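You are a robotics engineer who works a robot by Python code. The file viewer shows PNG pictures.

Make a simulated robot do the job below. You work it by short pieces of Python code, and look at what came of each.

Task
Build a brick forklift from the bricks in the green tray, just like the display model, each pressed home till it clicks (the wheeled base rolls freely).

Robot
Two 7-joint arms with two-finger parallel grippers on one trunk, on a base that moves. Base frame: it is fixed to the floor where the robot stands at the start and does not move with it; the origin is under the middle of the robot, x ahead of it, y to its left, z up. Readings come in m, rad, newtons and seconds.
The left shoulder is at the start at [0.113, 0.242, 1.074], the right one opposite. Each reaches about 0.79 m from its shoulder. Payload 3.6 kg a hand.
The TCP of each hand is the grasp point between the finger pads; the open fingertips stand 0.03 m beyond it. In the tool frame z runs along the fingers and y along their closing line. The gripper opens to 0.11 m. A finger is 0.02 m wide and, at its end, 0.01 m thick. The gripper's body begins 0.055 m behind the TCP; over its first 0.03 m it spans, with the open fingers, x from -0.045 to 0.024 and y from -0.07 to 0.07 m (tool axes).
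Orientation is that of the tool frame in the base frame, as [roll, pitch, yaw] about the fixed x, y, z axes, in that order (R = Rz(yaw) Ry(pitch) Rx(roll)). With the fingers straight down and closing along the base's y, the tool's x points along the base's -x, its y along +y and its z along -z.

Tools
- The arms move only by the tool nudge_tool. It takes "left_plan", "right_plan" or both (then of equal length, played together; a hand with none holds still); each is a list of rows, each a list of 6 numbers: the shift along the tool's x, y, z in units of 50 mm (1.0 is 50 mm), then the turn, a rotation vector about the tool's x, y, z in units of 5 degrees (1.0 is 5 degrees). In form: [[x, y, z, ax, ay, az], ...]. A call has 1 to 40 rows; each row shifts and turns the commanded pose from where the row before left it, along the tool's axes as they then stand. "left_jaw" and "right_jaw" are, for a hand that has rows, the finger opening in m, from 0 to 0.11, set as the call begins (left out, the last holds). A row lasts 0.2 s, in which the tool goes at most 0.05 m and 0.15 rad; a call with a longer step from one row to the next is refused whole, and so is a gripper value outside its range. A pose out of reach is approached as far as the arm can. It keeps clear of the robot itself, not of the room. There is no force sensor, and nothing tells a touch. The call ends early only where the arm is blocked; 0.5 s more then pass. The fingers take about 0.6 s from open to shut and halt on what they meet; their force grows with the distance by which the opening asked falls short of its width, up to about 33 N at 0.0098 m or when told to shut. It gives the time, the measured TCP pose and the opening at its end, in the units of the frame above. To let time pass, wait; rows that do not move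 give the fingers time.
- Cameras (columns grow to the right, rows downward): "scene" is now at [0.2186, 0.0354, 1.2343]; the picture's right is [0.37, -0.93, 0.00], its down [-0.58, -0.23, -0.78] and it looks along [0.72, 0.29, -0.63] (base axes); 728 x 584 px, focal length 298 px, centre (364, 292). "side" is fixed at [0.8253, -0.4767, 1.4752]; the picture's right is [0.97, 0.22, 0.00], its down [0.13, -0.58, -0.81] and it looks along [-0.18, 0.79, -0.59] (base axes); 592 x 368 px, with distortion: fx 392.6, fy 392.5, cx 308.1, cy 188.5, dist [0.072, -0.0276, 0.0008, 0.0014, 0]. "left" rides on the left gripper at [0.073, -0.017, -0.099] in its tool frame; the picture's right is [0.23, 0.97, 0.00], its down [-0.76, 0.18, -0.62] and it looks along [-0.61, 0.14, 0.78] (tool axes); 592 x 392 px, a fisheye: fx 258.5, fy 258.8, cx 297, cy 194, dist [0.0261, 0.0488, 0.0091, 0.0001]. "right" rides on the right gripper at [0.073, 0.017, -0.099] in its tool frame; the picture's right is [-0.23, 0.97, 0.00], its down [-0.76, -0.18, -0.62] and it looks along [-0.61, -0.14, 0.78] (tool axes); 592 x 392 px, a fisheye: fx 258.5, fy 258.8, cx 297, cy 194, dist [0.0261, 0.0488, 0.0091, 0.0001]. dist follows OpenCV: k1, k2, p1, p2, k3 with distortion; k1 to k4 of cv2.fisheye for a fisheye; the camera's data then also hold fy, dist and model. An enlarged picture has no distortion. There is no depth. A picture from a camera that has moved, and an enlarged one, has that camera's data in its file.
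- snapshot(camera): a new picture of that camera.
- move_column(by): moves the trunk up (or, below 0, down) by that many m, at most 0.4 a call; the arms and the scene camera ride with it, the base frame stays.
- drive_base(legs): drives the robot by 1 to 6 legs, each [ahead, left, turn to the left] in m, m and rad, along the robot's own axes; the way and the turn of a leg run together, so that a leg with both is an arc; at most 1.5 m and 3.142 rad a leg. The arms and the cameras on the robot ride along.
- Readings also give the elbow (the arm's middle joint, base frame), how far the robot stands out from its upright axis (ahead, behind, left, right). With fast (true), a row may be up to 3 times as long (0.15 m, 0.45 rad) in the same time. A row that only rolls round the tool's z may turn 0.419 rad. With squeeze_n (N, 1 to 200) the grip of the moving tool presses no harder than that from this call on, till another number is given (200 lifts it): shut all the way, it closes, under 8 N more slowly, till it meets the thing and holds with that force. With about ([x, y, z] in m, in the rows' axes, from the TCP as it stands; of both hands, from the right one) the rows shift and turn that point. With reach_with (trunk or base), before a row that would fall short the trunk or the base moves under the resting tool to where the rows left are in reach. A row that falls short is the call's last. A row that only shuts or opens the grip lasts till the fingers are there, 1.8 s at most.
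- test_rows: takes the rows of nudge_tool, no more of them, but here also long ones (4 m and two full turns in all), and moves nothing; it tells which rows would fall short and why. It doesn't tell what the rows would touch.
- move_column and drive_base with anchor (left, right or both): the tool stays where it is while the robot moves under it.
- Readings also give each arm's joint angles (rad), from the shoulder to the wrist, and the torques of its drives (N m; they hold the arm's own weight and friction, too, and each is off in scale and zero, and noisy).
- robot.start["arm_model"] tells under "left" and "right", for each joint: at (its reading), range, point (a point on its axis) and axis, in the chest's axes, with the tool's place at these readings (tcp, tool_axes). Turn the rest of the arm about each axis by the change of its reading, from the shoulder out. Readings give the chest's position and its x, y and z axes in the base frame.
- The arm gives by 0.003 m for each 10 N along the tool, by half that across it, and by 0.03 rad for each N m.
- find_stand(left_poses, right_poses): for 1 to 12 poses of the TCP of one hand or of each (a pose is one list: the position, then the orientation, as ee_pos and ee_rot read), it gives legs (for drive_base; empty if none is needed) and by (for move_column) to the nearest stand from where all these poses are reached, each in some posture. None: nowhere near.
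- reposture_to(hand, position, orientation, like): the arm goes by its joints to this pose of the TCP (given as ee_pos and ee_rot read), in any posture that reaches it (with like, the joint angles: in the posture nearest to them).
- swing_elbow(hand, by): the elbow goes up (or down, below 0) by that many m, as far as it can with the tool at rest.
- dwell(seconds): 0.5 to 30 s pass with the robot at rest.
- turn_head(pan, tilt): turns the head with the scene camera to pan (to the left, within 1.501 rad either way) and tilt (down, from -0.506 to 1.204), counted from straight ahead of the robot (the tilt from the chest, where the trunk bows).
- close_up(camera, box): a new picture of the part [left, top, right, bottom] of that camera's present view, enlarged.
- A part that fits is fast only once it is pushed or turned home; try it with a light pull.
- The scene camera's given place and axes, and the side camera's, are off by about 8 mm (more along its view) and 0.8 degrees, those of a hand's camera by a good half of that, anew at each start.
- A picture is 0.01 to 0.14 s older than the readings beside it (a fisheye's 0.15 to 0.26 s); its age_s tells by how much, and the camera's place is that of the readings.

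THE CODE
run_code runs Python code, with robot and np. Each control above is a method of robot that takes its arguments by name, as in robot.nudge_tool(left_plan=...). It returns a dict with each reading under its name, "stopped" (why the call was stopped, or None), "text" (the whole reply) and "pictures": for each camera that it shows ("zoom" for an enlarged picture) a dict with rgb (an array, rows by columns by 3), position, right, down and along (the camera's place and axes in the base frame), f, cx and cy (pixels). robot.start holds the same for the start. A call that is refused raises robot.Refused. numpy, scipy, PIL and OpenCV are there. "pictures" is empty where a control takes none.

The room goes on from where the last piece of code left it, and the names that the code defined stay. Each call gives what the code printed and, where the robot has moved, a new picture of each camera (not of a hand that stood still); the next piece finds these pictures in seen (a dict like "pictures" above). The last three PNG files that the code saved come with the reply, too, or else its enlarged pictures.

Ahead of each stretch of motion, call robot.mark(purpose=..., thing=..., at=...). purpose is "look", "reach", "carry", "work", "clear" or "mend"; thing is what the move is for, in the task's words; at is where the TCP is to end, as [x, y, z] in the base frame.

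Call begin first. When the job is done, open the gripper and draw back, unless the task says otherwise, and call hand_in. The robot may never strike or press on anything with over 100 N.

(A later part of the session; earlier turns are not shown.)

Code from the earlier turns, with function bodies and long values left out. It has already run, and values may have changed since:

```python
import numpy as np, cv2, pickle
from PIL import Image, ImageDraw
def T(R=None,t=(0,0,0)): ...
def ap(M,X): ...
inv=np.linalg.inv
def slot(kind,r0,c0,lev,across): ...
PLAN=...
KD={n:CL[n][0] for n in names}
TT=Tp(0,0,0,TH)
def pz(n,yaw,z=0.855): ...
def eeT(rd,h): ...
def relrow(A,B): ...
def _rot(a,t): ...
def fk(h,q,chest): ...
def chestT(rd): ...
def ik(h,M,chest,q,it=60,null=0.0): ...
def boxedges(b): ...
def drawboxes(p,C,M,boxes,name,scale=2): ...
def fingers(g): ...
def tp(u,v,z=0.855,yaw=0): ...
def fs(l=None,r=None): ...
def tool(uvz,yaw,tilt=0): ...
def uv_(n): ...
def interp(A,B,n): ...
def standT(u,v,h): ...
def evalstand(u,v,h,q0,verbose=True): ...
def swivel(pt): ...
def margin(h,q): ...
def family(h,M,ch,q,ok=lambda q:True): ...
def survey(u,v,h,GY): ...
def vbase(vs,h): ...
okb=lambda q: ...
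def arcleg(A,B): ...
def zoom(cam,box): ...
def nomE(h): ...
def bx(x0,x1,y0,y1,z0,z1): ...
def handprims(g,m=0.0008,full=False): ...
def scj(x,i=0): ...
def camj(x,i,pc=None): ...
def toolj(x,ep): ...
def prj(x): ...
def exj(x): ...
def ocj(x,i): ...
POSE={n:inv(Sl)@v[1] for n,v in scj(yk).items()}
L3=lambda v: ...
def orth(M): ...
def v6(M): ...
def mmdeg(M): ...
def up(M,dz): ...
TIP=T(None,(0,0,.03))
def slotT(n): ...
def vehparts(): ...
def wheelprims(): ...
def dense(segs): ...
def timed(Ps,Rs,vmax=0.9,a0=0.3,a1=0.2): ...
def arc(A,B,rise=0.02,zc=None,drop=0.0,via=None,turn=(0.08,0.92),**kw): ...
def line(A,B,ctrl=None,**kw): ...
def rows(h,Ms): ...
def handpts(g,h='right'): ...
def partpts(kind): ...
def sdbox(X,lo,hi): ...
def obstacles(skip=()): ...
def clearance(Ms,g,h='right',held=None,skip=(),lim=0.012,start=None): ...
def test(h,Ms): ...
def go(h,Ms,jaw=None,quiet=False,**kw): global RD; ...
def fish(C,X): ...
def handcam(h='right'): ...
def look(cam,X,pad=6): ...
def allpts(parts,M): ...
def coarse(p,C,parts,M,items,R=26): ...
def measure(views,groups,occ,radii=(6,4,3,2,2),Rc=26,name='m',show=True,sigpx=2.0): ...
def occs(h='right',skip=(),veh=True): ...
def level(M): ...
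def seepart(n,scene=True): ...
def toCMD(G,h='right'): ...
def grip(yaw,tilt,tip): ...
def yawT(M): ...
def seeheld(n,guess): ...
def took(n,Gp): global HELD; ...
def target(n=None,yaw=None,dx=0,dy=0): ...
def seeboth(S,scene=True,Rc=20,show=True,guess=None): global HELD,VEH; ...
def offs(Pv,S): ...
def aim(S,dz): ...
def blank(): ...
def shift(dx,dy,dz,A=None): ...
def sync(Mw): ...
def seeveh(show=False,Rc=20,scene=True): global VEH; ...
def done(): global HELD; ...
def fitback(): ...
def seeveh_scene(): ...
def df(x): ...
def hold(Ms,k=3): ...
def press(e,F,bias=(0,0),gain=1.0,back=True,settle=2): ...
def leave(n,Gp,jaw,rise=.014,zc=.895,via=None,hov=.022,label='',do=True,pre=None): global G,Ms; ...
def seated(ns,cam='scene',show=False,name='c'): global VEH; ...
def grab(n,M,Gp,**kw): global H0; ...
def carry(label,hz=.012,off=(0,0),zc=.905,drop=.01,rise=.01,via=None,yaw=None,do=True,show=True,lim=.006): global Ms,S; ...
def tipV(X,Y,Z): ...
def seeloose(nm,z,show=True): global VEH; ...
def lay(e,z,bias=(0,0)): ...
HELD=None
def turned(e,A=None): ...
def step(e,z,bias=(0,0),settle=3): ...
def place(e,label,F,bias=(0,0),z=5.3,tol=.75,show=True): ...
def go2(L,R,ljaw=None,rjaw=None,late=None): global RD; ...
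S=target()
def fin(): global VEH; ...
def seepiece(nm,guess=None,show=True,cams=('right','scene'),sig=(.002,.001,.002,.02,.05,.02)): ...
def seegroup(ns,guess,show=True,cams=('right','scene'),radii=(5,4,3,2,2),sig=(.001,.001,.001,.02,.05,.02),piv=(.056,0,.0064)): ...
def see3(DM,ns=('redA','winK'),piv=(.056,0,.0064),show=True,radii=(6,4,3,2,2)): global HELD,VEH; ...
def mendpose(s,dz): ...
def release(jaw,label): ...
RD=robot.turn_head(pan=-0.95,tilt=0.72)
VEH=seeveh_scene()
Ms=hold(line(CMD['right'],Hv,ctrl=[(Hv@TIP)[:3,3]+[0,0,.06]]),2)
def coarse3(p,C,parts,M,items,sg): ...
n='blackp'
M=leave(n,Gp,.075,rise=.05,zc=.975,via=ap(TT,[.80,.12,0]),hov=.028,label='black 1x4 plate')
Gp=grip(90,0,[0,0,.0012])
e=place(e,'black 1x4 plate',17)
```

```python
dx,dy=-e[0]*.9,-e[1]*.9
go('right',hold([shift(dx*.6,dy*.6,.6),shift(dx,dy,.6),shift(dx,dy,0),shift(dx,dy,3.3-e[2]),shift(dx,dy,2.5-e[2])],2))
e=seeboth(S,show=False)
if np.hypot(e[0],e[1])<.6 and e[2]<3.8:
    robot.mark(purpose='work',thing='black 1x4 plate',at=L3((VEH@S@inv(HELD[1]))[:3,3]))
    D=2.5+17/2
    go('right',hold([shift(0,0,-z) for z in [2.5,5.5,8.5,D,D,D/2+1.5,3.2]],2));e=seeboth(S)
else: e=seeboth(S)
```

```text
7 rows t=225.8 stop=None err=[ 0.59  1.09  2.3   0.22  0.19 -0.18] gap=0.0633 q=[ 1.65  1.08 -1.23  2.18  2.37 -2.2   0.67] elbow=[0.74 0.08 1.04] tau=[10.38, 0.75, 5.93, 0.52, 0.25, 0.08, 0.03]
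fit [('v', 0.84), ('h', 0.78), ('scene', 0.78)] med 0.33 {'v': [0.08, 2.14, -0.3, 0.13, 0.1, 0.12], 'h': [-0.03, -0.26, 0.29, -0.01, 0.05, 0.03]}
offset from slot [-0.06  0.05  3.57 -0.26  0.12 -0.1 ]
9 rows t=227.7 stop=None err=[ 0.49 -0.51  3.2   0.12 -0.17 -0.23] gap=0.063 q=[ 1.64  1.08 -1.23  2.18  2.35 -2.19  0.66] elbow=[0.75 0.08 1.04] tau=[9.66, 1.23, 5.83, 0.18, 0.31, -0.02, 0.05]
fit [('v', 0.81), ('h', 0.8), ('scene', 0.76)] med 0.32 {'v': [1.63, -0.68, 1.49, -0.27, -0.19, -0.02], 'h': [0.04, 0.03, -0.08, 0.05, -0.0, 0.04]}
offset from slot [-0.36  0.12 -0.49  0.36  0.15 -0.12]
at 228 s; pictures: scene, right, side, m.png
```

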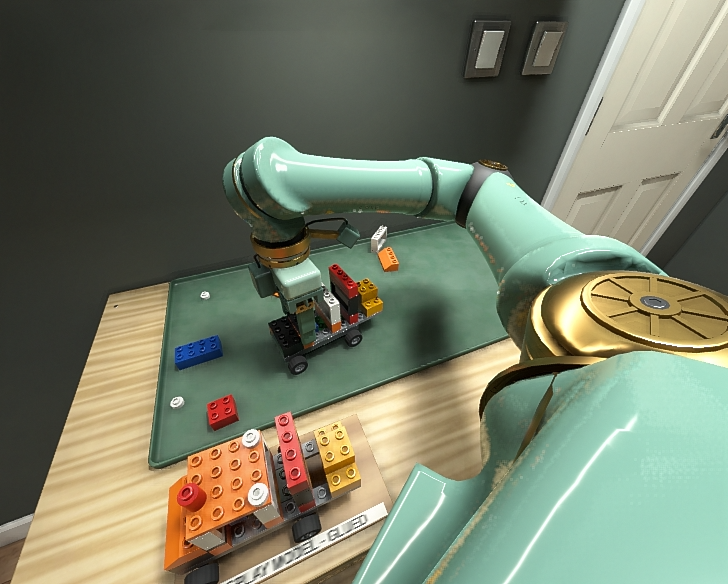

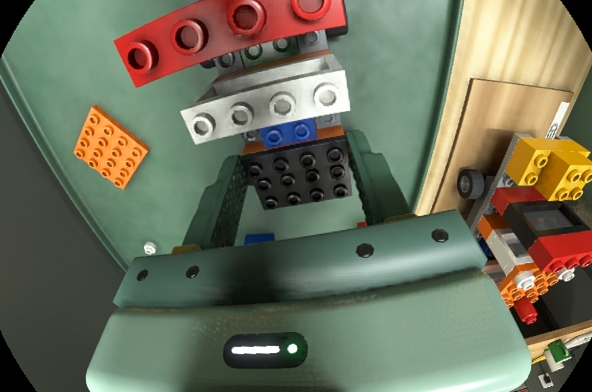

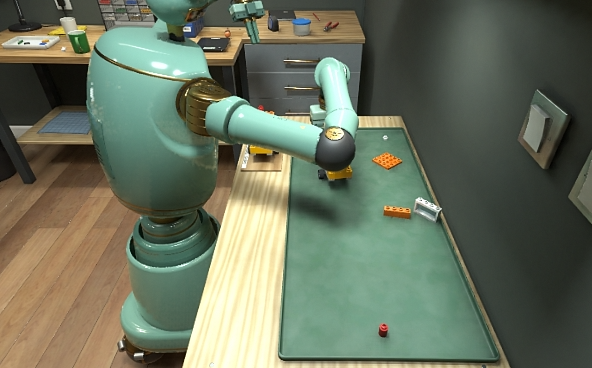

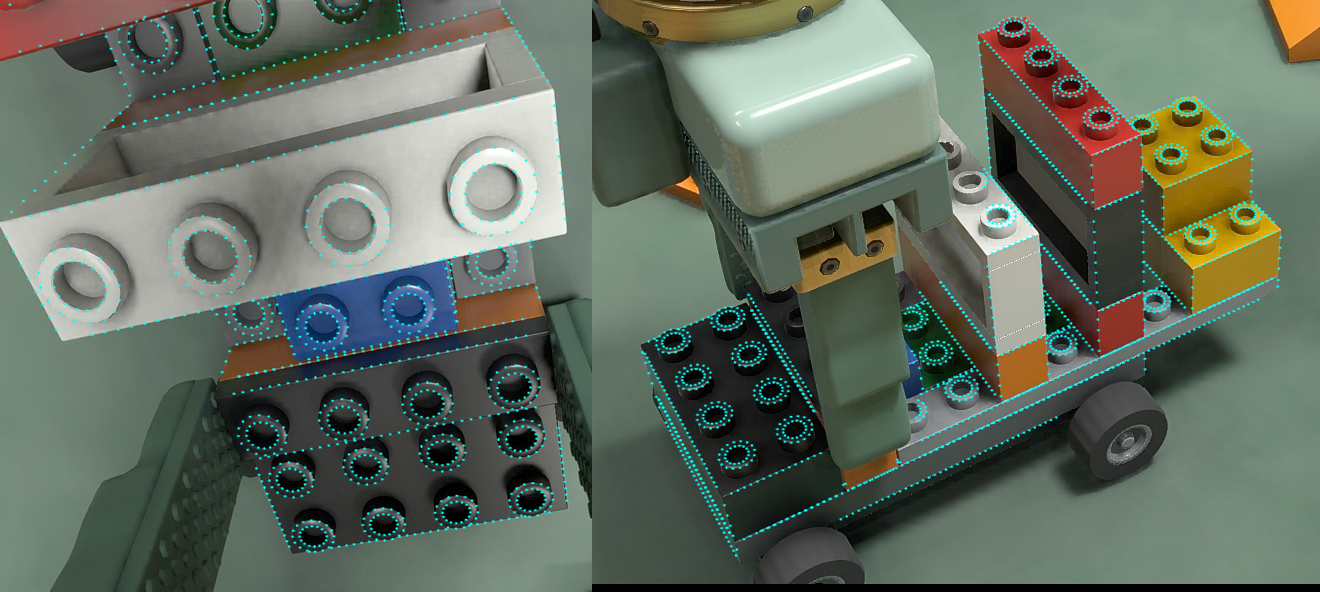

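```python
n='winB';print(np.round(ap(inv(TT),POSE[n][:3,3]),4),KD[n])
for tilt in [0,5,10,14,17,20]:
  for zt in [.016,.022]:
    Gp=grip(90,tilt,[0,.003 if tilt else 0,zt]);G=POSE[n]@Gp;Hv=T(None,-G[:3,2]*.038)@G
    print(tilt,zt,round(yawT(G),1),{k:round(float(v[0]),1) for k,v in clearance([Hv,G],.074,lim=.03).items()},np.round(G[:3,2]@TT[:3,:3],2))
p=look('side',allpts({n:(KD[n],np.eye(4))},POSE[n]),40)
Image.fromarray(p['rgb']).save('a.png') if 'rgb' in p else print(p.keys())
```

```text
[0.989  0.12   0.8238] win
0 0.016 44.7 {'winB': 5.2, 'winB.s': 8.3, 'slope': 3.4, 'slope.s': 7.0, 'wall': -4.0, 'floor': 16.0, 'rim': 7.0} [ 0.  0. -1.]
0 0.022 44.7 {'winB': 5.2, 'winB.s': 8.3, 'slope': 4.4, 'slope.s': 7.0, 'wall': -4.0, 'floor': 22.0, 'rim': 13.0} [ 0.  0. -1.]
5 0.016 44.7 {'winB': 5.2, 'winB.s': 8.2, 'slope': 5.8, 'slope.s': 9.4, 'wall': -0.8, 'floor': 15.1, 'rim': 6.1} [ 0.06  0.06 -1.  ]
5 0.022 44.7 {'winB': 5.2, 'winB.s': 8.2, 'slope': 6.4, 'slope.s': 10.0, 'wall': -0.8, 'floor': 21.1, 'rim': 12.1} [ 0.06  0.06 -1.  ]
10 0.016 44.7 {'winB': 5.2, 'winB.s': 8.2, 'slope': 5.3, 'slope.s': 8.4, 'wall': 4.6, 'floor': 14.3, 'rim': 5.3} [ 0.12  0.12 -0.98]
10 0.022 44.7 {'winB': 5.2, 'winB.s': 8.3, 'slope': 6.3, 'slope.s': 9.4, 'wall': 4.6, 'floor': 20.3, 'rim': 11.3} [ 0.12  0.12 -0.98]
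14 0.016 44.7 {'winB': 5.2, 'winB.s': 8.2, 'slope': 5.1, 'slope.s': 7.6, 'wall': 6.5, 'floor': 13.6, 'rim': 4.6} [ 0.17  0.17 -0.97]
14 0.022 44.7 {'winB': 5.2, 'winB.s': 8.2, 'slope': 6.4, 'slope.s': 9.1, 'wall': 6.5, 'floor': 19.6, 'rim': 10.6} [ 0.17  0.17 -0.97]
17 0.016 44.7 {'winB': 5.2, 'winB.s': 8.2, 'slope': 5.0, 'slope.s': 7.0, 'wall': 7.0, 'floor': 13.1, 'rim': 4.1} [ 0.21  0.21 -0.96]
17 0.022 44.7 {'winB': 5.2, 'winB.s': 8.2, 'slope': 6.5, 'slope.s': 8.8, 'wall': 7.0, 'floor': 19.1, 'rim': 10.1} [ 0.21  0.21 -0.96]
20 0.016 44.7 {'winB': 5.2, 'winB.s': 8.2, 'slope': 4.9, 'slope.s': 6.4, 'wall': 7.1, 'floor': 12.6, 'rim': 3.6} [ 0.24  0.24 -0.94]
20 0.022 44.7 {'winB': 5.2, 'winB.s': 8.2, 'slope': 6.6, 'slope.s': 8.7, 'wall': 7.1, 'floor': 18.6, 'rim': 9.6} [ 0.24  0.24 -0.94]
at 228 s; pictures: a.png
```

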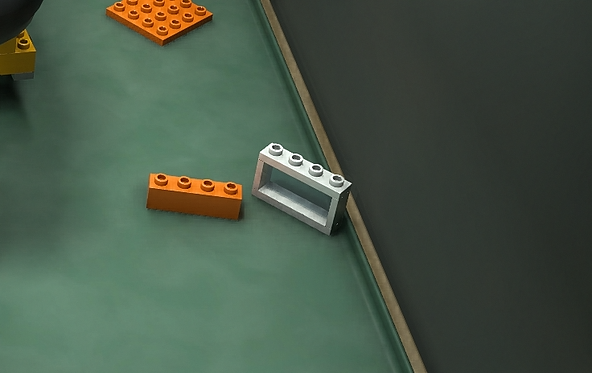

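```python
release(.074,'black 1x4 plate');fin()
n='winB';Gp=grip(90,16,[0,.003,.018])
M=leave(n,Gp,.074,rise=.045,zc=.968,via=None,hov=.038,label='white window',do=False)
print(np.round([list(ap(inv(TT),(m@TIP)[:3,3]))+[yawT(m)] for m in Ms],3))
print(clearance(Ms,.074,lim=.02))
```

```text
gap 0.074
yaw 44.7 17 {'v_blackp': (np.float64(5.6), 0), 'v_blackp.s': (np.float64(7.8), 0)} {'winB': (np.float64(5.2), 1), 'slope': (np.float64(5.2), 1), 'slope.s': (np.float64(7.7), 1), 'wall': (np.float64(6.9), 1), 'rim': (np.float64(6.2), 1)} every row is in reach
[[  0.754   0.364   0.883 100.684]
 [  0.754   0.364   0.907 100.684]
 [  0.76    0.358   0.943 100.684]
 [  0.786   0.329   0.962  97.447]
 [  0.815   0.298   0.967  90.58 ]
 [  0.84    0.271   0.968  83.36 ]
 [  0.863   0.245   0.968  76.131]
 [  0.886   0.221   0.968  68.873]
 [  0.909   0.196   0.967  61.564]
 [  0.934   0.168   0.964  54.183]
 [  0.961   0.139   0.95   47.344]
 [  0.977   0.121   0.925  44.705]
 [  0.983   0.116   0.901  44.705]
 [  0.984   0.115   0.885  44.705]
 [  0.984   0.115   0.878  44.705]
 [  0.984   0.115   0.878  44.705]
 [  0.984   0.115   0.878  44.705]]
{'winB': (np.float64(16.3), 14), 'winB.s': (np.float64(14.8), 14), 'v_greyB.s': (np.float64(19.7), 0), 'v_greyA.s': (np.float64(19.6), 0), 'v_orA': (np.float64(10.4), 0), 'v_orA.s': (np.float64(9.3), 0), 'v_black24': (np.float64(10.4), 0), 'v_black24.s': (np.float64(9.3), 0), 'v_blackp': (np.float64(5.6), 0), 'v_blackp.s': (np.float64(7.8), 0), 'wall': (np.float64(14.4), 14)}
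at 229 s; pictures: scene, right, side
```

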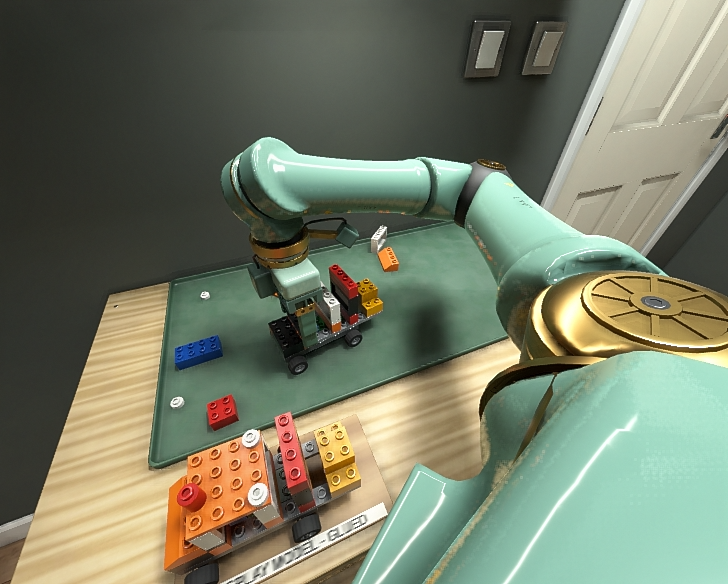

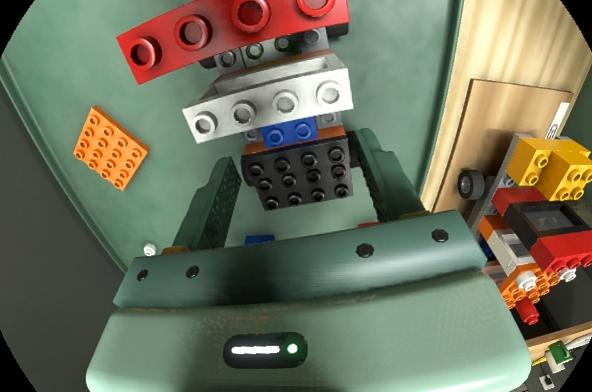

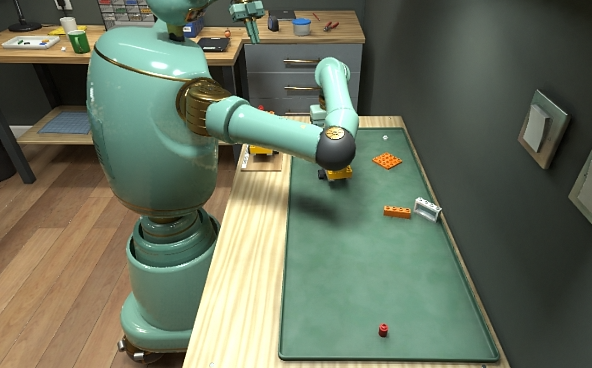

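```python
M=leave(n,Gp,.074,rise=.045,zc=.968,via=None,hov=.038,label='white window')
if M is not None:
    G2=level(M)@Gp;print(np.round(ap(inv(TT),M[:3,3]),4),clearance([toCMD(G2)],.074,lim=.012))
```

```text
yaw 44.7 17 {'v_blackp': (np.float64(5.6), 0), 'v_blackp.s': (np.float64(7.8), 0)} {'winB': (np.float64(5.2), 1), 'slope': (np.float64(5.2), 1), 'slope.s': (np.float64(7.7), 1), 'wall': (np.float64(6.9), 1), 'rim': (np.float64(6.2), 1)} every row is in reach
17 rows t=232.0 stop=None err=[-0.32 -1.72  2.51 -0.35  0.12  0.09] gap=0.074 q=[ 1.54  1.49 -1.19  1.38  2.13 -1.67  0.16] elbow=[ 0.67 -0.02  1.07] tau=[8.0, 4.59, 7.34, 0.52, 0.12, 0.18, 0.09]
fit [('p', 0.88)] med 0.36 {'p': [-0.66, -1.94, 0.5, 0.11, -0.05, 0.11]}
moved by [-1.42  0.22 -1.91  0.    0.    0.03]
[0.9872 0.1191 0.8243] {'winB': (np.float64(3.9), 0), 'winB.s': (np.float64(6.9), 0), 'slope': (np.float64(4.9), 0), 'slope.s': (np.float64(7.7), 0), 'wall': (np.float64(7.8), 0), 'rim': (np.float64(4.2), 0)}
at 232 s; pictures: scene, right, side, m.png
```

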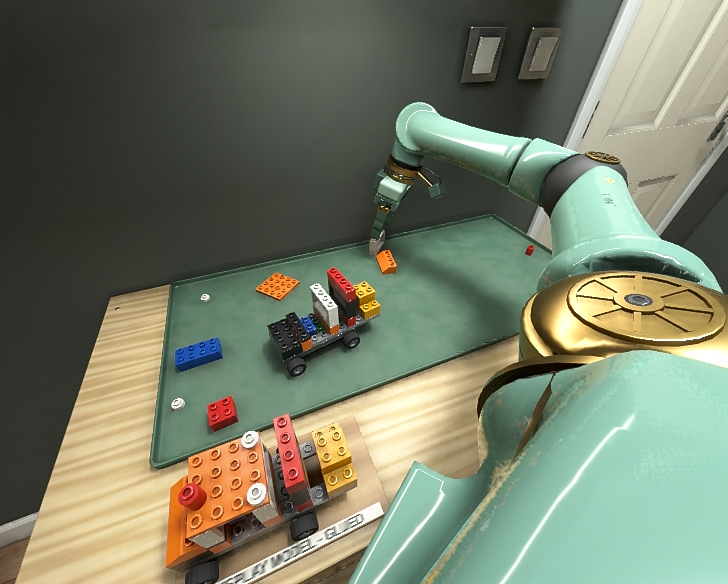

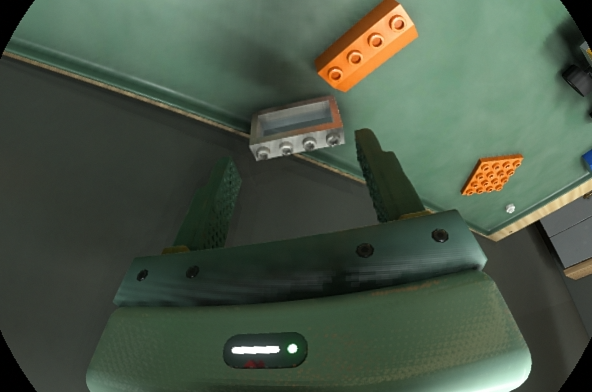

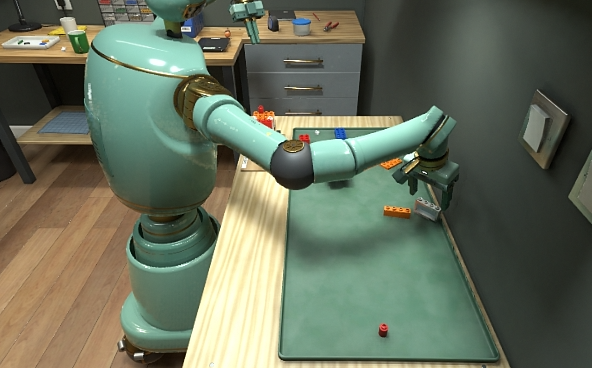

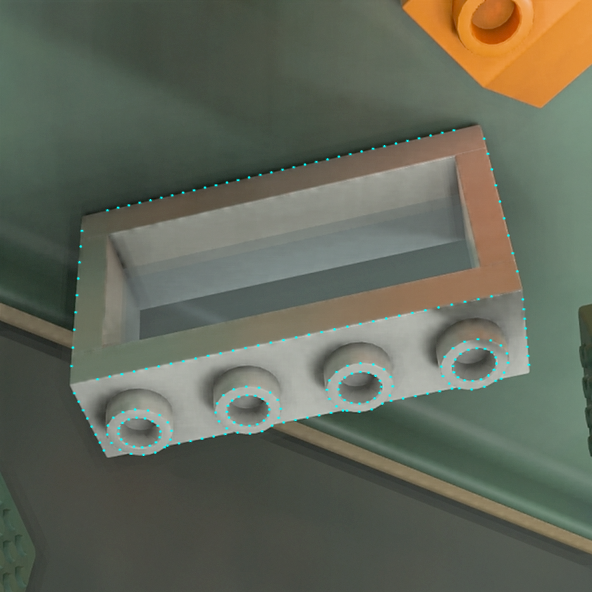

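```python
_=seated(['blackp'])
r=robot.close_up(camera='side',box=[380,120,520,230])
Image.fromarray(r['pictures']['zoom']['rgb']).save('a.png')
Image.fromarray(_['rgb']).save('b.png')
```

```text
fit [('w', 0.75), ('v', 0.74)] med 0.32 {'w': [0.38, -0.19, -0.01, 0.01, -0.01, -0.01], 'v': [1.07, -0.55, 1.53, 0.01, 0.04, -0.0]}
blackp offset from slot [-0.   -0.17  0.14 -0.12 -0.17  0.05]
veh [  0.7587   0.3386   0.8564 -79.4126]
at 232 s; pictures: a.png, b.png
```

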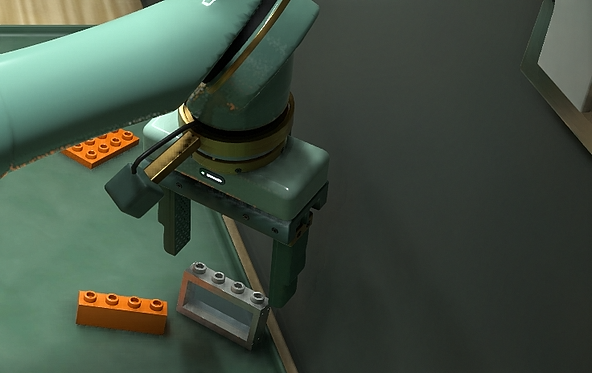

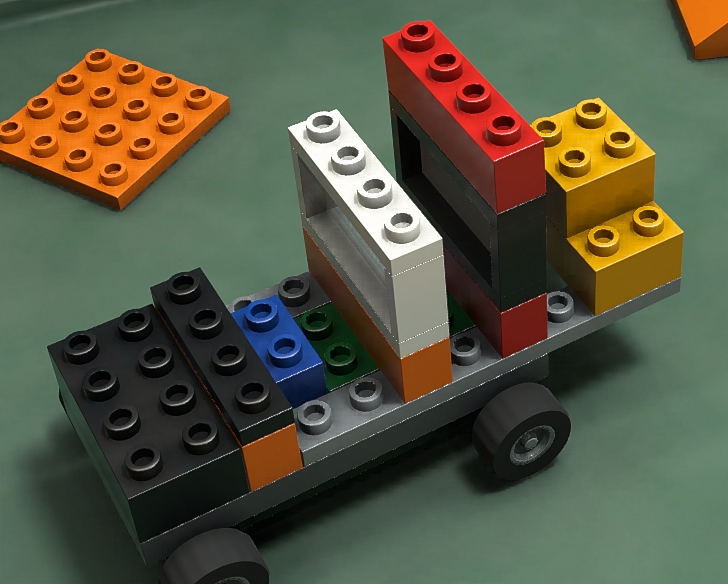

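```python
grab(n,M,Gp)
e=carry('white window',hz=.010,zc=.985,drop=.03,rise=.03,do=False)
print(np.round([list(ap(inv(TT),(m@TIP)[:3,3]))+[yawT(m)] for m in Ms],3))
print({k:(round(float(v[0]),1),v[1]) for k,v in clearance(Ms,RD['right_finger_gap'],held=HELD,lim=.02).items()})
```

```text
2 rows t=234.1 stop=None err=[ 0.03  0.68  1.28 -0.11  0.2  -0.09] gap=0.0626 q=[ 1.46  1.46 -1.22  1.35  2.08 -1.53  0.1 ] elbow=[ 0.68 -0.02  1.06] tau=[7.93, 5.46, 7.01, 0.0, 0.22, 0.15, 0.04]
fit [('h', 0.84)] med 0.27 {'h': [0.07, 0.09, -0.13, 0.21, -0.19, 0.03]}
in hand off [ 0.07  0.09 -0.13  0.21 -0.19  0.03]
yaw 100.5 19 {'rim': (np.float64(-1.1), 0)} every row is in reach
NOT MOVED
[[  0.99    0.123   0.848  44.705]
 [  0.99    0.123   0.87   44.705]
 [  0.988   0.125   0.905  44.705]
 [  0.978   0.135   0.945  45.517]
 [  0.955   0.159   0.972  50.738]
 [  0.928   0.187   0.982  58.017]
 [  0.903   0.212   0.985  65.329]
 [  0.879   0.237   0.985  72.637]
 [  0.855   0.261   0.985  79.943]
 [  0.83    0.287   0.985  87.246]
 [  0.801   0.316   0.982  94.468]
 [  0.773   0.345   0.974  99.874]
 [  0.756   0.363   0.954 100.5  ]
 [  0.754   0.365   0.931 100.5  ]
 [  0.754   0.365   0.916 100.5  ]
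 [  0.754   0.365   0.91  100.5  ]
 [  0.754   0.365   0.91  100.5  ]
 [  0.754   0.365   0.91  100.5  ]
 [  0.754   0.365   0.91  100.5  ]]
{'slope': (7.1, 0), 'slope.s': (9.8, 0), 'v_blue12': (16.4, 15), 'v_blue12.s': (12.7, 15), 'v_orA': (16.4, 15), 'v_orA.s': (12.5, 15), 'v_black24': (16.4, 15), 'v_black24.s': (12.7, 15), 'v_blackp': (10.0, 15), 'v_blackp.s': (6.5, 15), 'wall': (11.9, 0), 'floor': (6.4, 0), 'rim': (-1.1, 0)}
at 234 s; pictures: scene, right, side, 600_zoom.png
```

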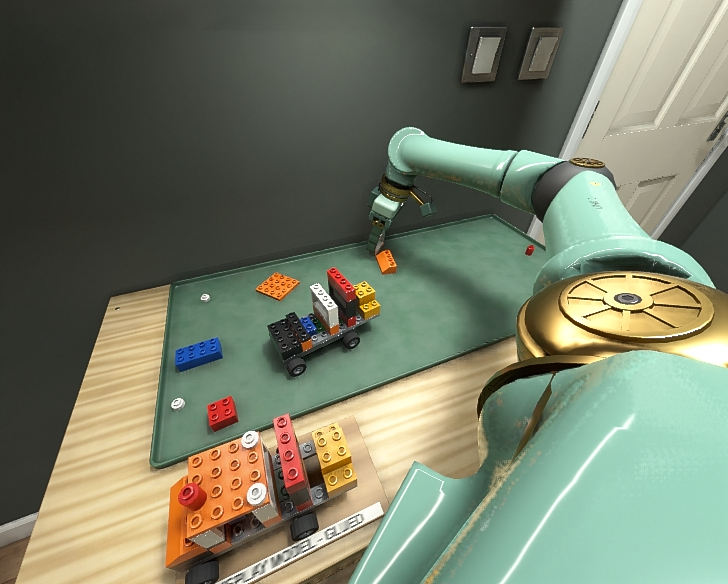

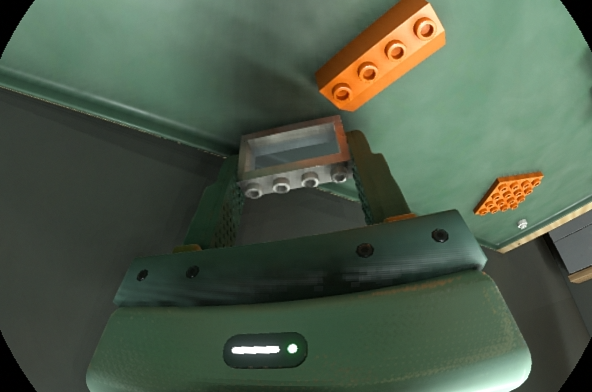

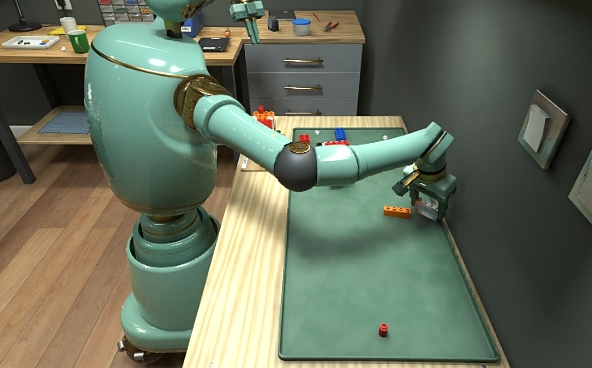

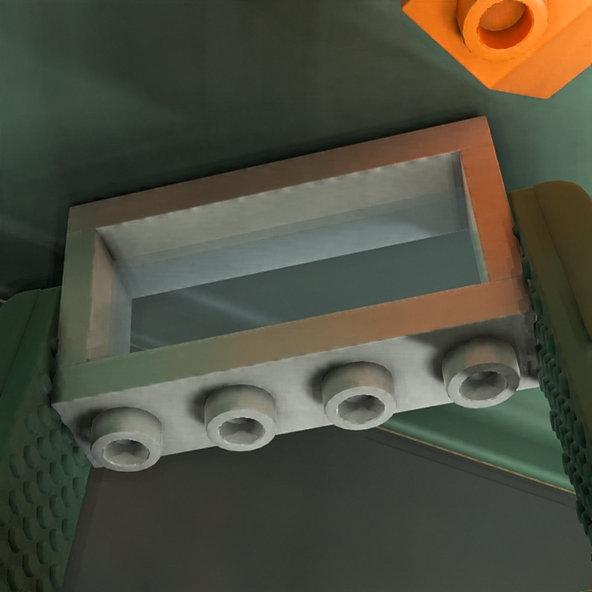

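```python
robot.mark(purpose='carry',thing='white window',at=L3((VEH@S@inv(HELD[1]))[:3,3]))
go('right',Ms);e=seeboth(S)
```

```text
19 rows t=238.0 stop=None err=[1.23 0.26 0.85 0.07 0.04 0.01] gap=0.0626 q=[ 1.61  1.26 -1.13  2.2   2.3  -1.84  0.33] elbow=[0.72 0.03 1.06] tau=[9.16, 2.17, 6.7, -0.26, 0.17, 0.06, 0.07]
fit [('v', 0.79), ('h', 0.83), ('scene', 0.78)] med 0.4 {'v': [-0.41, 1.28, -2.11, -0.08, -0.02, -0.27], 'h': [-0.02, -0.1, -0.01, -0.09, -0.02, -0.13]}
offset from slot [ 0.71 -0.24 12.97  0.09  0.01  0.15]
at 238 s; pictures: scene, right, side, m.png
```

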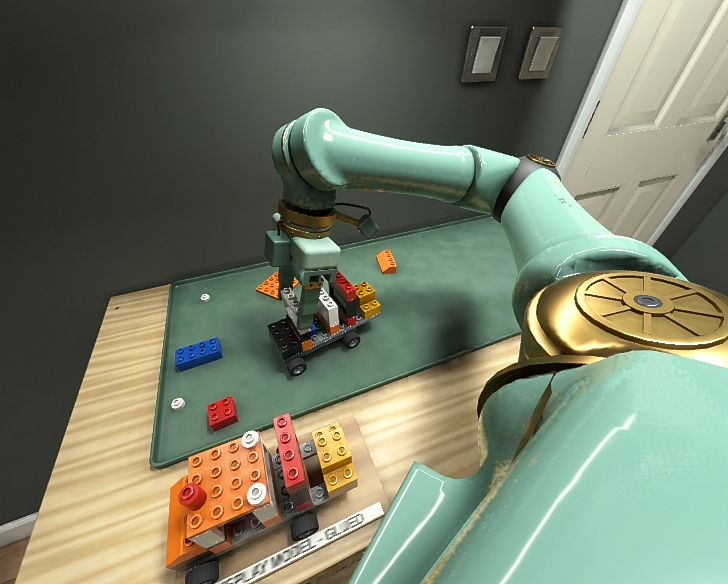

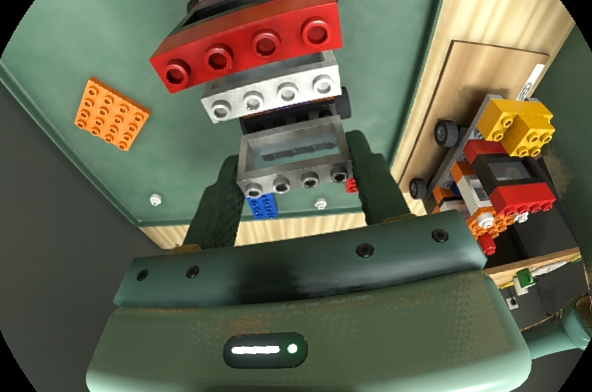

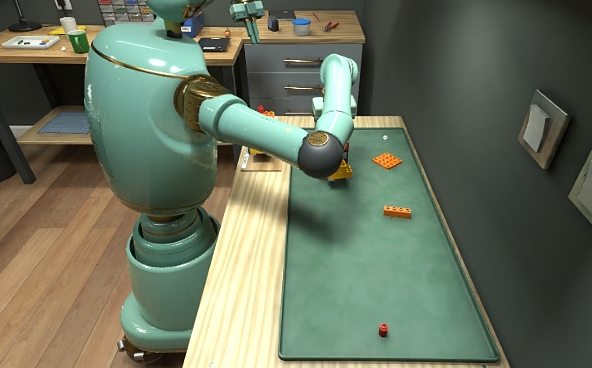

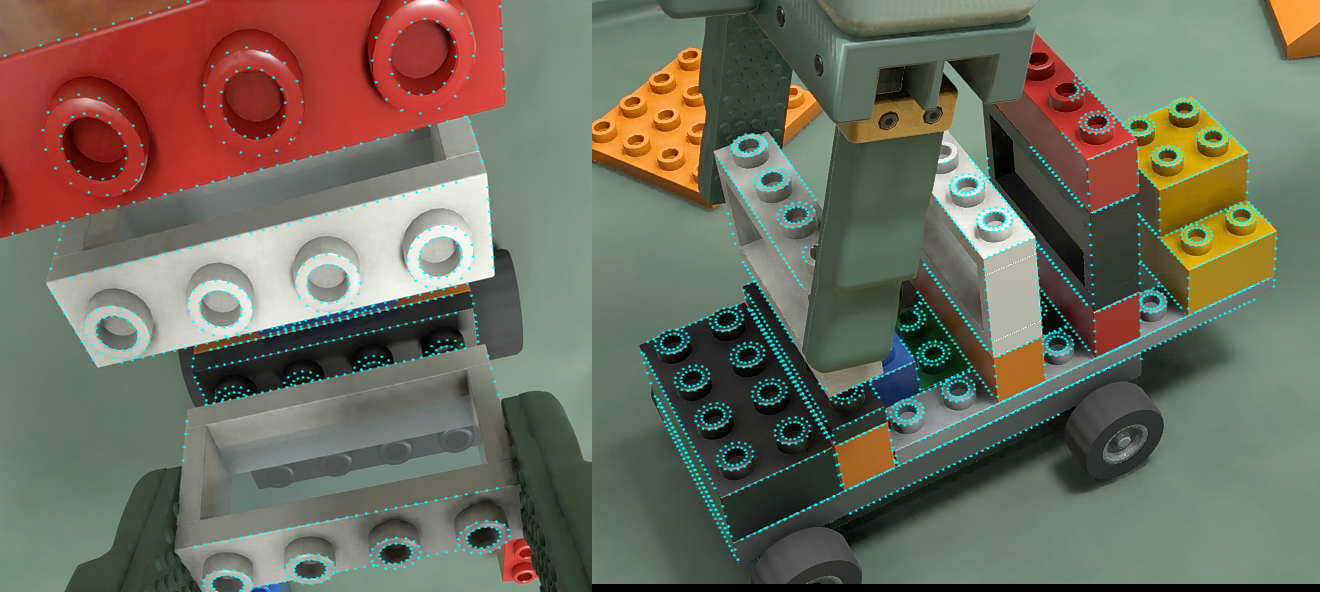

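```python
e=place(e,'white window',17,z=5.8)
```

```text
6 rows t=239.3 stop=None err=[ 1.68 -0.79  1.82  0.07  0.04  0.01] gap=0.0626 q=[ 1.59  1.26 -1.13  2.2   2.28 -1.83  0.32] elbow=[0.72 0.03 1.06] tau=[9.4, 1.63, 6.81, -0.26, 0.08, 0.12, 0.04]
fit [('v', 0.84), ('h', 0.87), ('scene', 0.77)] med 0.36 {'v': [1.33, -0.26, 0.72, 0.04, -0.09, 0.05], 'h': [0.04, -0.08, -0.02, -0.13, -0.03, -0.06]}
offset from slot [-0.16  0.38  6.07  0.07  0.06  0.17]
11 rows t=241.6 stop=None err=[ 1.01  1.05  2.89  0.1  -0.01 -0.01] gap=0.0626 q=[ 1.57  1.26 -1.13  2.21  2.25 -1.81  0.31] elbow=[0.72 0.03 1.05] tau=[7.03, 1.38, 5.05, 0.48, 0.49, 0.12, 0.11]
fit [('v', 0.86), ('h', 0.86), ('scene', 0.78)] med 0.35 {'v': [-1.71, 0.21, 0.11, -0.02, -0.03, 0.03], 'h': [0.01, -0.15, 0.01, -0.16, -0.03, -0.1]}
offset from slot [-0.2  -0.01  0.01  0.14  0.06  0.09]
at 242 s; pictures: scene, right, side, m.png
```

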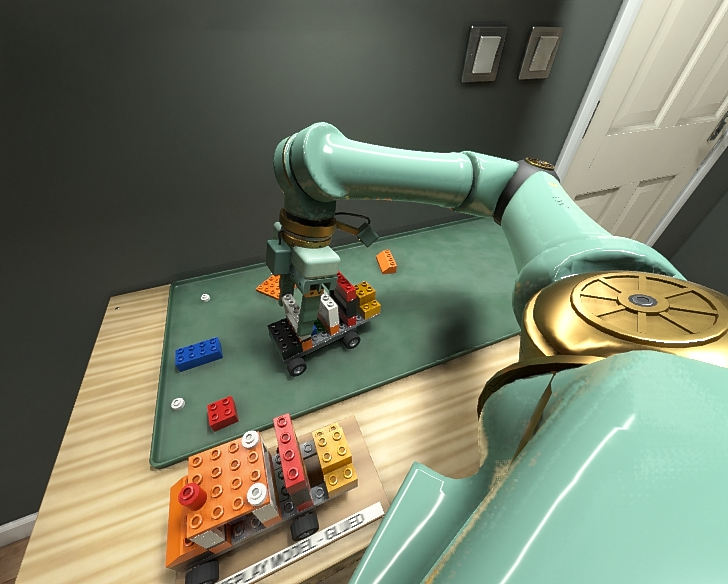

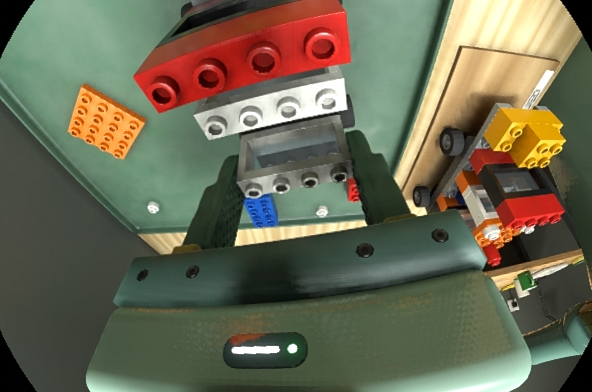

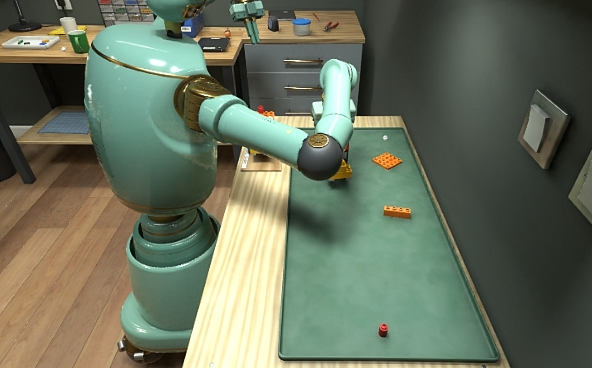

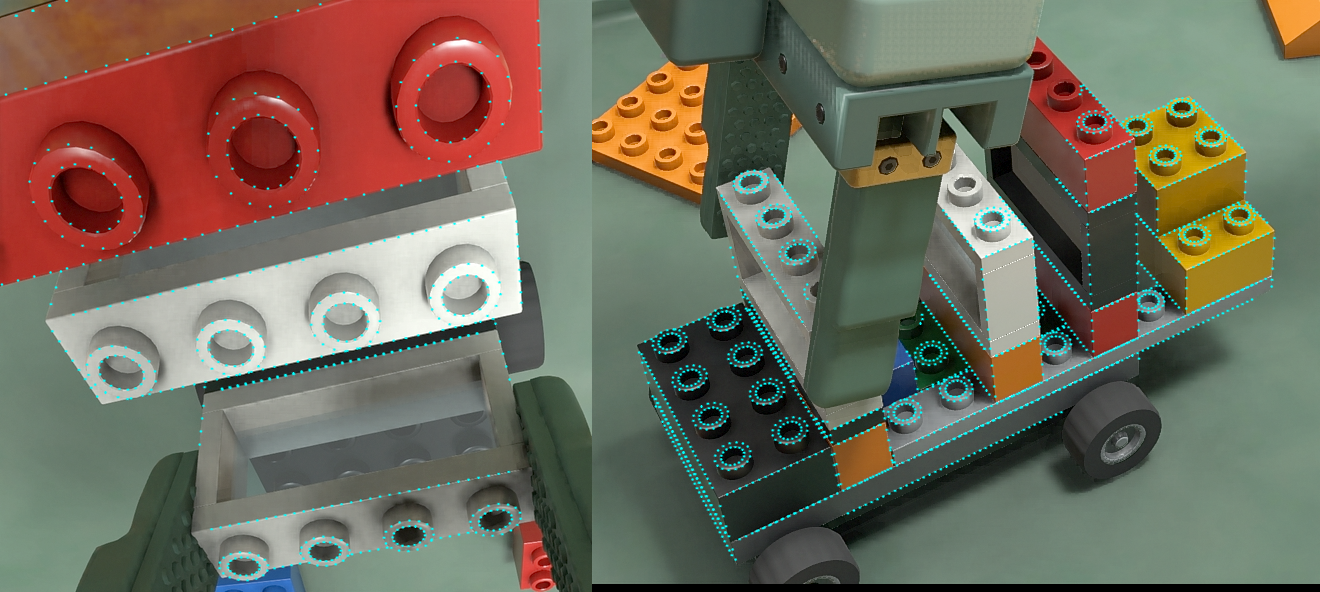

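```python
release(.076,'white window');fin()
n='slope';print(PLAN[n])
Gp=grip(270,0,[0,.002,.004])
M=leave(n,Gp,.076,rise=.04,zc=.968,via=None,hov=.034,label='orange slope',do=False)
print(np.round([list(ap(inv(TT),(m@TIP)[:3,3]))+[yawT(m)] for m in Ms],3))
print({k:(round(float(v[0]),1),v[1]) for k,v in clearance(Ms,.076,lim=.02).items()})
print(robot.start['arm_model']['right'])
```

```text
gap 0.0757
('slope', 0, 0, 3, 1)
yaw 78.8 15 {'v_winB': (np.float64(5.0), 0)} {'slope': (np.float64(6.2), 1), 'floor': (np.float64(4.0), 1)} every row is in reach
[[  0.754   0.366   0.905 100.5  ]
 [  0.754   0.366   0.927 100.5  ]
 [  0.762   0.353   0.957 100.5  ]
 [  0.786   0.318   0.966  98.244]
 [  0.811   0.282   0.968  94.634]
 [  0.837   0.245   0.968  90.437]
 [  0.862   0.209   0.967  86.149]
 [  0.887   0.173   0.961  82.225]
 [  0.906   0.144   0.938  79.513]
 [  0.915   0.132   0.907  78.814]
 [  0.917   0.129   0.883  78.814]
 [  0.917   0.128   0.868  78.814]
 [  0.917   0.128   0.862  78.814]
 [  0.917   0.128   0.862  78.814]
 [  0.917   0.128   0.862  78.814]]
{'slope': (19.8, 12), 'slope.s': (17.3, 12), 'v_blackp.s': (19.3, 0), 'v_winB': (5.0, 0), 'v_winB.s': (8.1, 1)}
{'at': [2.62358, 0.14818, -1.69314, 1.30376, -1.60274, 2.21954, -2.74418], 'range': [[-1.15192, 2.96706], [-0.40143, 2.56563], [-2.56563, 2.56563], [0.03491, 2.51327], [-2.86234, 2.86234], [-2.86234, 2.86234], [-3.00197, 3.00197]], 'point': [[0.0194, -0.1739, 0.0001], [0.0194, -0.2419, 0.0001], [0.0652, -0.2557, 0.0806], [0.1773, -0.2594, 0.2702], [0.2174, -0.1875, 0.3208], [0.2764, -0.0097, 0.3779], [0.2908, -0.0097, 0.3248]], 'axis': [[0.0, -1.0, -0.0002], [0.8691, 0.0001, -0.4947], [0.4893, -0.1478, 0.8595], [-0.8537, 0.1206, 0.5067], [0.3014, 0.9078, 0.2916], [-0.1934, 0.7983, -0.5703], [0.2608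, 0.0001, -0.9654]], 'slides': [False, False, False, False, False, False, False], 'tcp': [0.326, -0.0097, 0.1945], 'tool_axes': [[-0.9654, -0.0004, -0.2608], [-0.0004, 1.0, -0.0001], [0.2608, 0.0001, -0.9654]]}
at 242 s; pictures: scene, right, side
```

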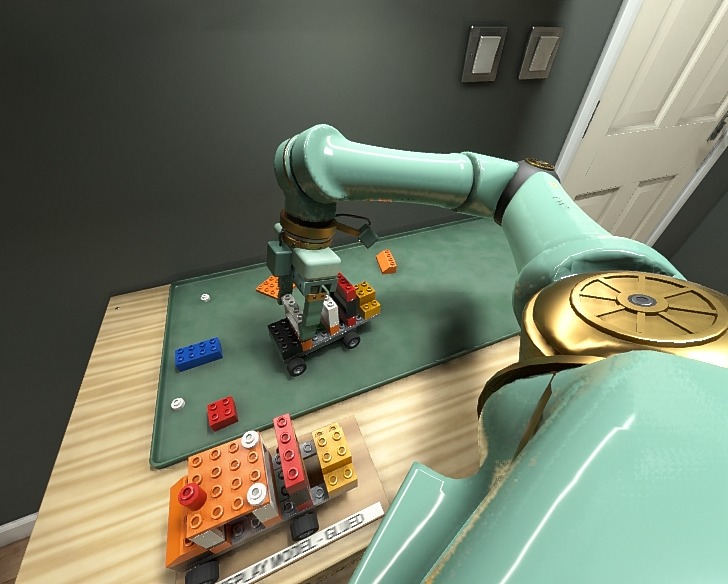

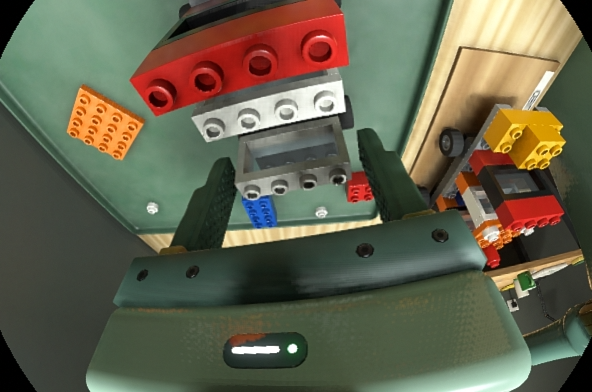

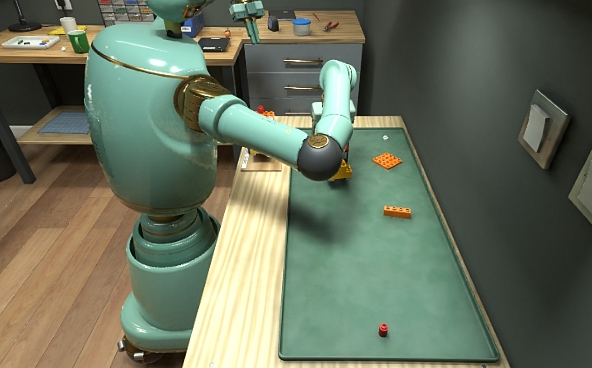

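```python
Gp=grip(270,-14,[0,.003,.0055])
Gq=VEH@slot('slope')@Gp if 'slot' in globals() else None
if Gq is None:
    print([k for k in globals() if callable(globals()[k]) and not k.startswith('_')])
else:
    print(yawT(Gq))
M=leave(n,Gp,.076,rise=.04,zc=.968,via=None,hov=.034,label='orange slope',do=False)
print({k:(round(float(v[0]),1),v[1]) for k,v in clearance(Ms+[G],.076,lim=.02).items()})
```

```text
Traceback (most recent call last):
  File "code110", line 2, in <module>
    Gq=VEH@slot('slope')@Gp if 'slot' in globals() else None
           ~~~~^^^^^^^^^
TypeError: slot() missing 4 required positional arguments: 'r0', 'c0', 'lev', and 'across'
at 242 s; pictures: none, as the robot has not moved
```

```python
Sq=slot(*PLAN['slope']);print(np.round(Sq,3))
Gq=VEH@Sq@Gp;print(yawT(Gq),np.round(Gq[:3,2]@VEH[:3,:3],2))
M=leave(n,Gp,.076,rise=.04,zc=.968,via=None,hov=.034,label='orange slope',do=False)
print({k:(round(float(v[0]),1),v[1]) for k,v in clearance(Ms+[G],.076,lim=.02).items()})
M2=arc(G,Gq,rise=.03,zc=.975,drop=.04)
print(test('right',(Ms[::2]+[G]+M2[::2]+[Gq])))
print({k:(round(float(v[0]),1),v[1]) for k,v in clearance([Gq],.076,lim=.02).items()})
```

```text
[[ 0.     1.     0.    -0.048]
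 [-1.     0.    -0.     0.   ]
 [-0.     0.     1.     0.019]
 [ 0.     0.     0.     1.   ]]
100.39935028537407 [ 0.24  0.   -0.97]
yaw 78.8 15 {'v_winB': (np.float64(5.0), 0)} {'slope': (np.float64(6.2), 1), 'floor': (np.float64(3.1), 1)} every row is in reach
{'slope': (6.2, 15), 'slope.s': (9.2, 15), 'v_blackp.s': (19.1, 0), 'v_winB': (5.0, 0), 'v_winB.s': (8.1, 1), 'floor': (3.1, 15)}
every row is in reach
{'v_orA': (10.7, 0), 'v_orA.s': (11.9, 0), 'v_black24': (7.0, 0), 'v_black24.s': (9.2, 0), 'v_blackp': (7.3, 0), 'v_blackp.s': (11.3, 0), 'v_winB': (7.2, 0), 'v_winB.s': (17.1, 0)}
at 242 s; pictures: scene, side
```

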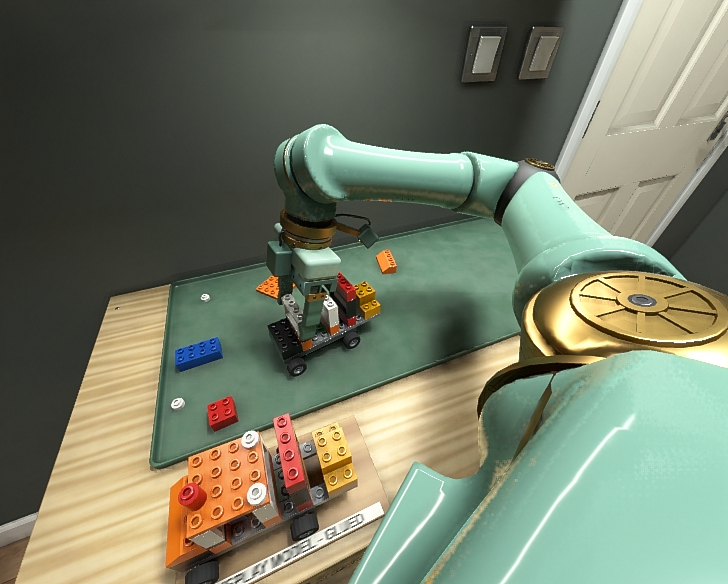

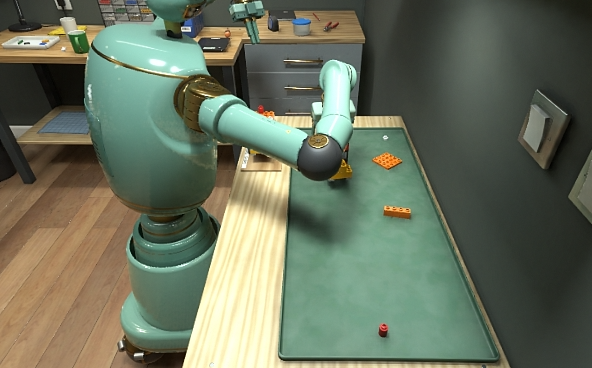

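```python
M=leave(n,Gp,.076,rise=.04,zc=.968,via=None,hov=.034,label='orange slope')
_=seated(['winB','blackp'])
Image.fromarray(_['rgb']).save('b.png')
```

```text
yaw 78.8 15 {'v_winB': (np.float64(5.0), 0)} {'slope': (np.float64(6.2), 1), 'floor': (np.float64(3.1), 1)} every row is in reach
15 rows t=245.3 stop=None err=[ 0.78 -1.39  1.88 -0.33  0.13  0.06] gap=0.0757 q=[ 1.8   1.34 -1.52  1.55  2.22 -2.24  0.18] elbow=[0.7  0.01 1.08] tau=[9.91, 0.43, 7.32, 0.48, -0.16, -0.22, 0.09]
fit [('p', 0.92)] med 0.27 {'p': [-0.12, 1.22, -1.01, 0.03, 0.01, 0.02]}
moved by [ 0.45 -0.59 -2.95  0.    0.   -0.03]
fit [('w', 0.77), ('v', 0.74)] med 0.32 {'w': [0.28, -0.19, -0.12, 0.03, -0.01, -0.01], 'v': [1.15, -0.98, 1.61, -0.0, 0.02, 0.14]}
winB offset from slot [-0.1  -0.2   0.16  0.1  -0.14  0.04]
blackp offset from slot [-0.08 -0.18  0.47  0.08 -0.28  0.01]
veh [  0.7586   0.3386   0.8566 -79.4506]
at 245 s; pictures: scene, right, side, m.png, b.png
```

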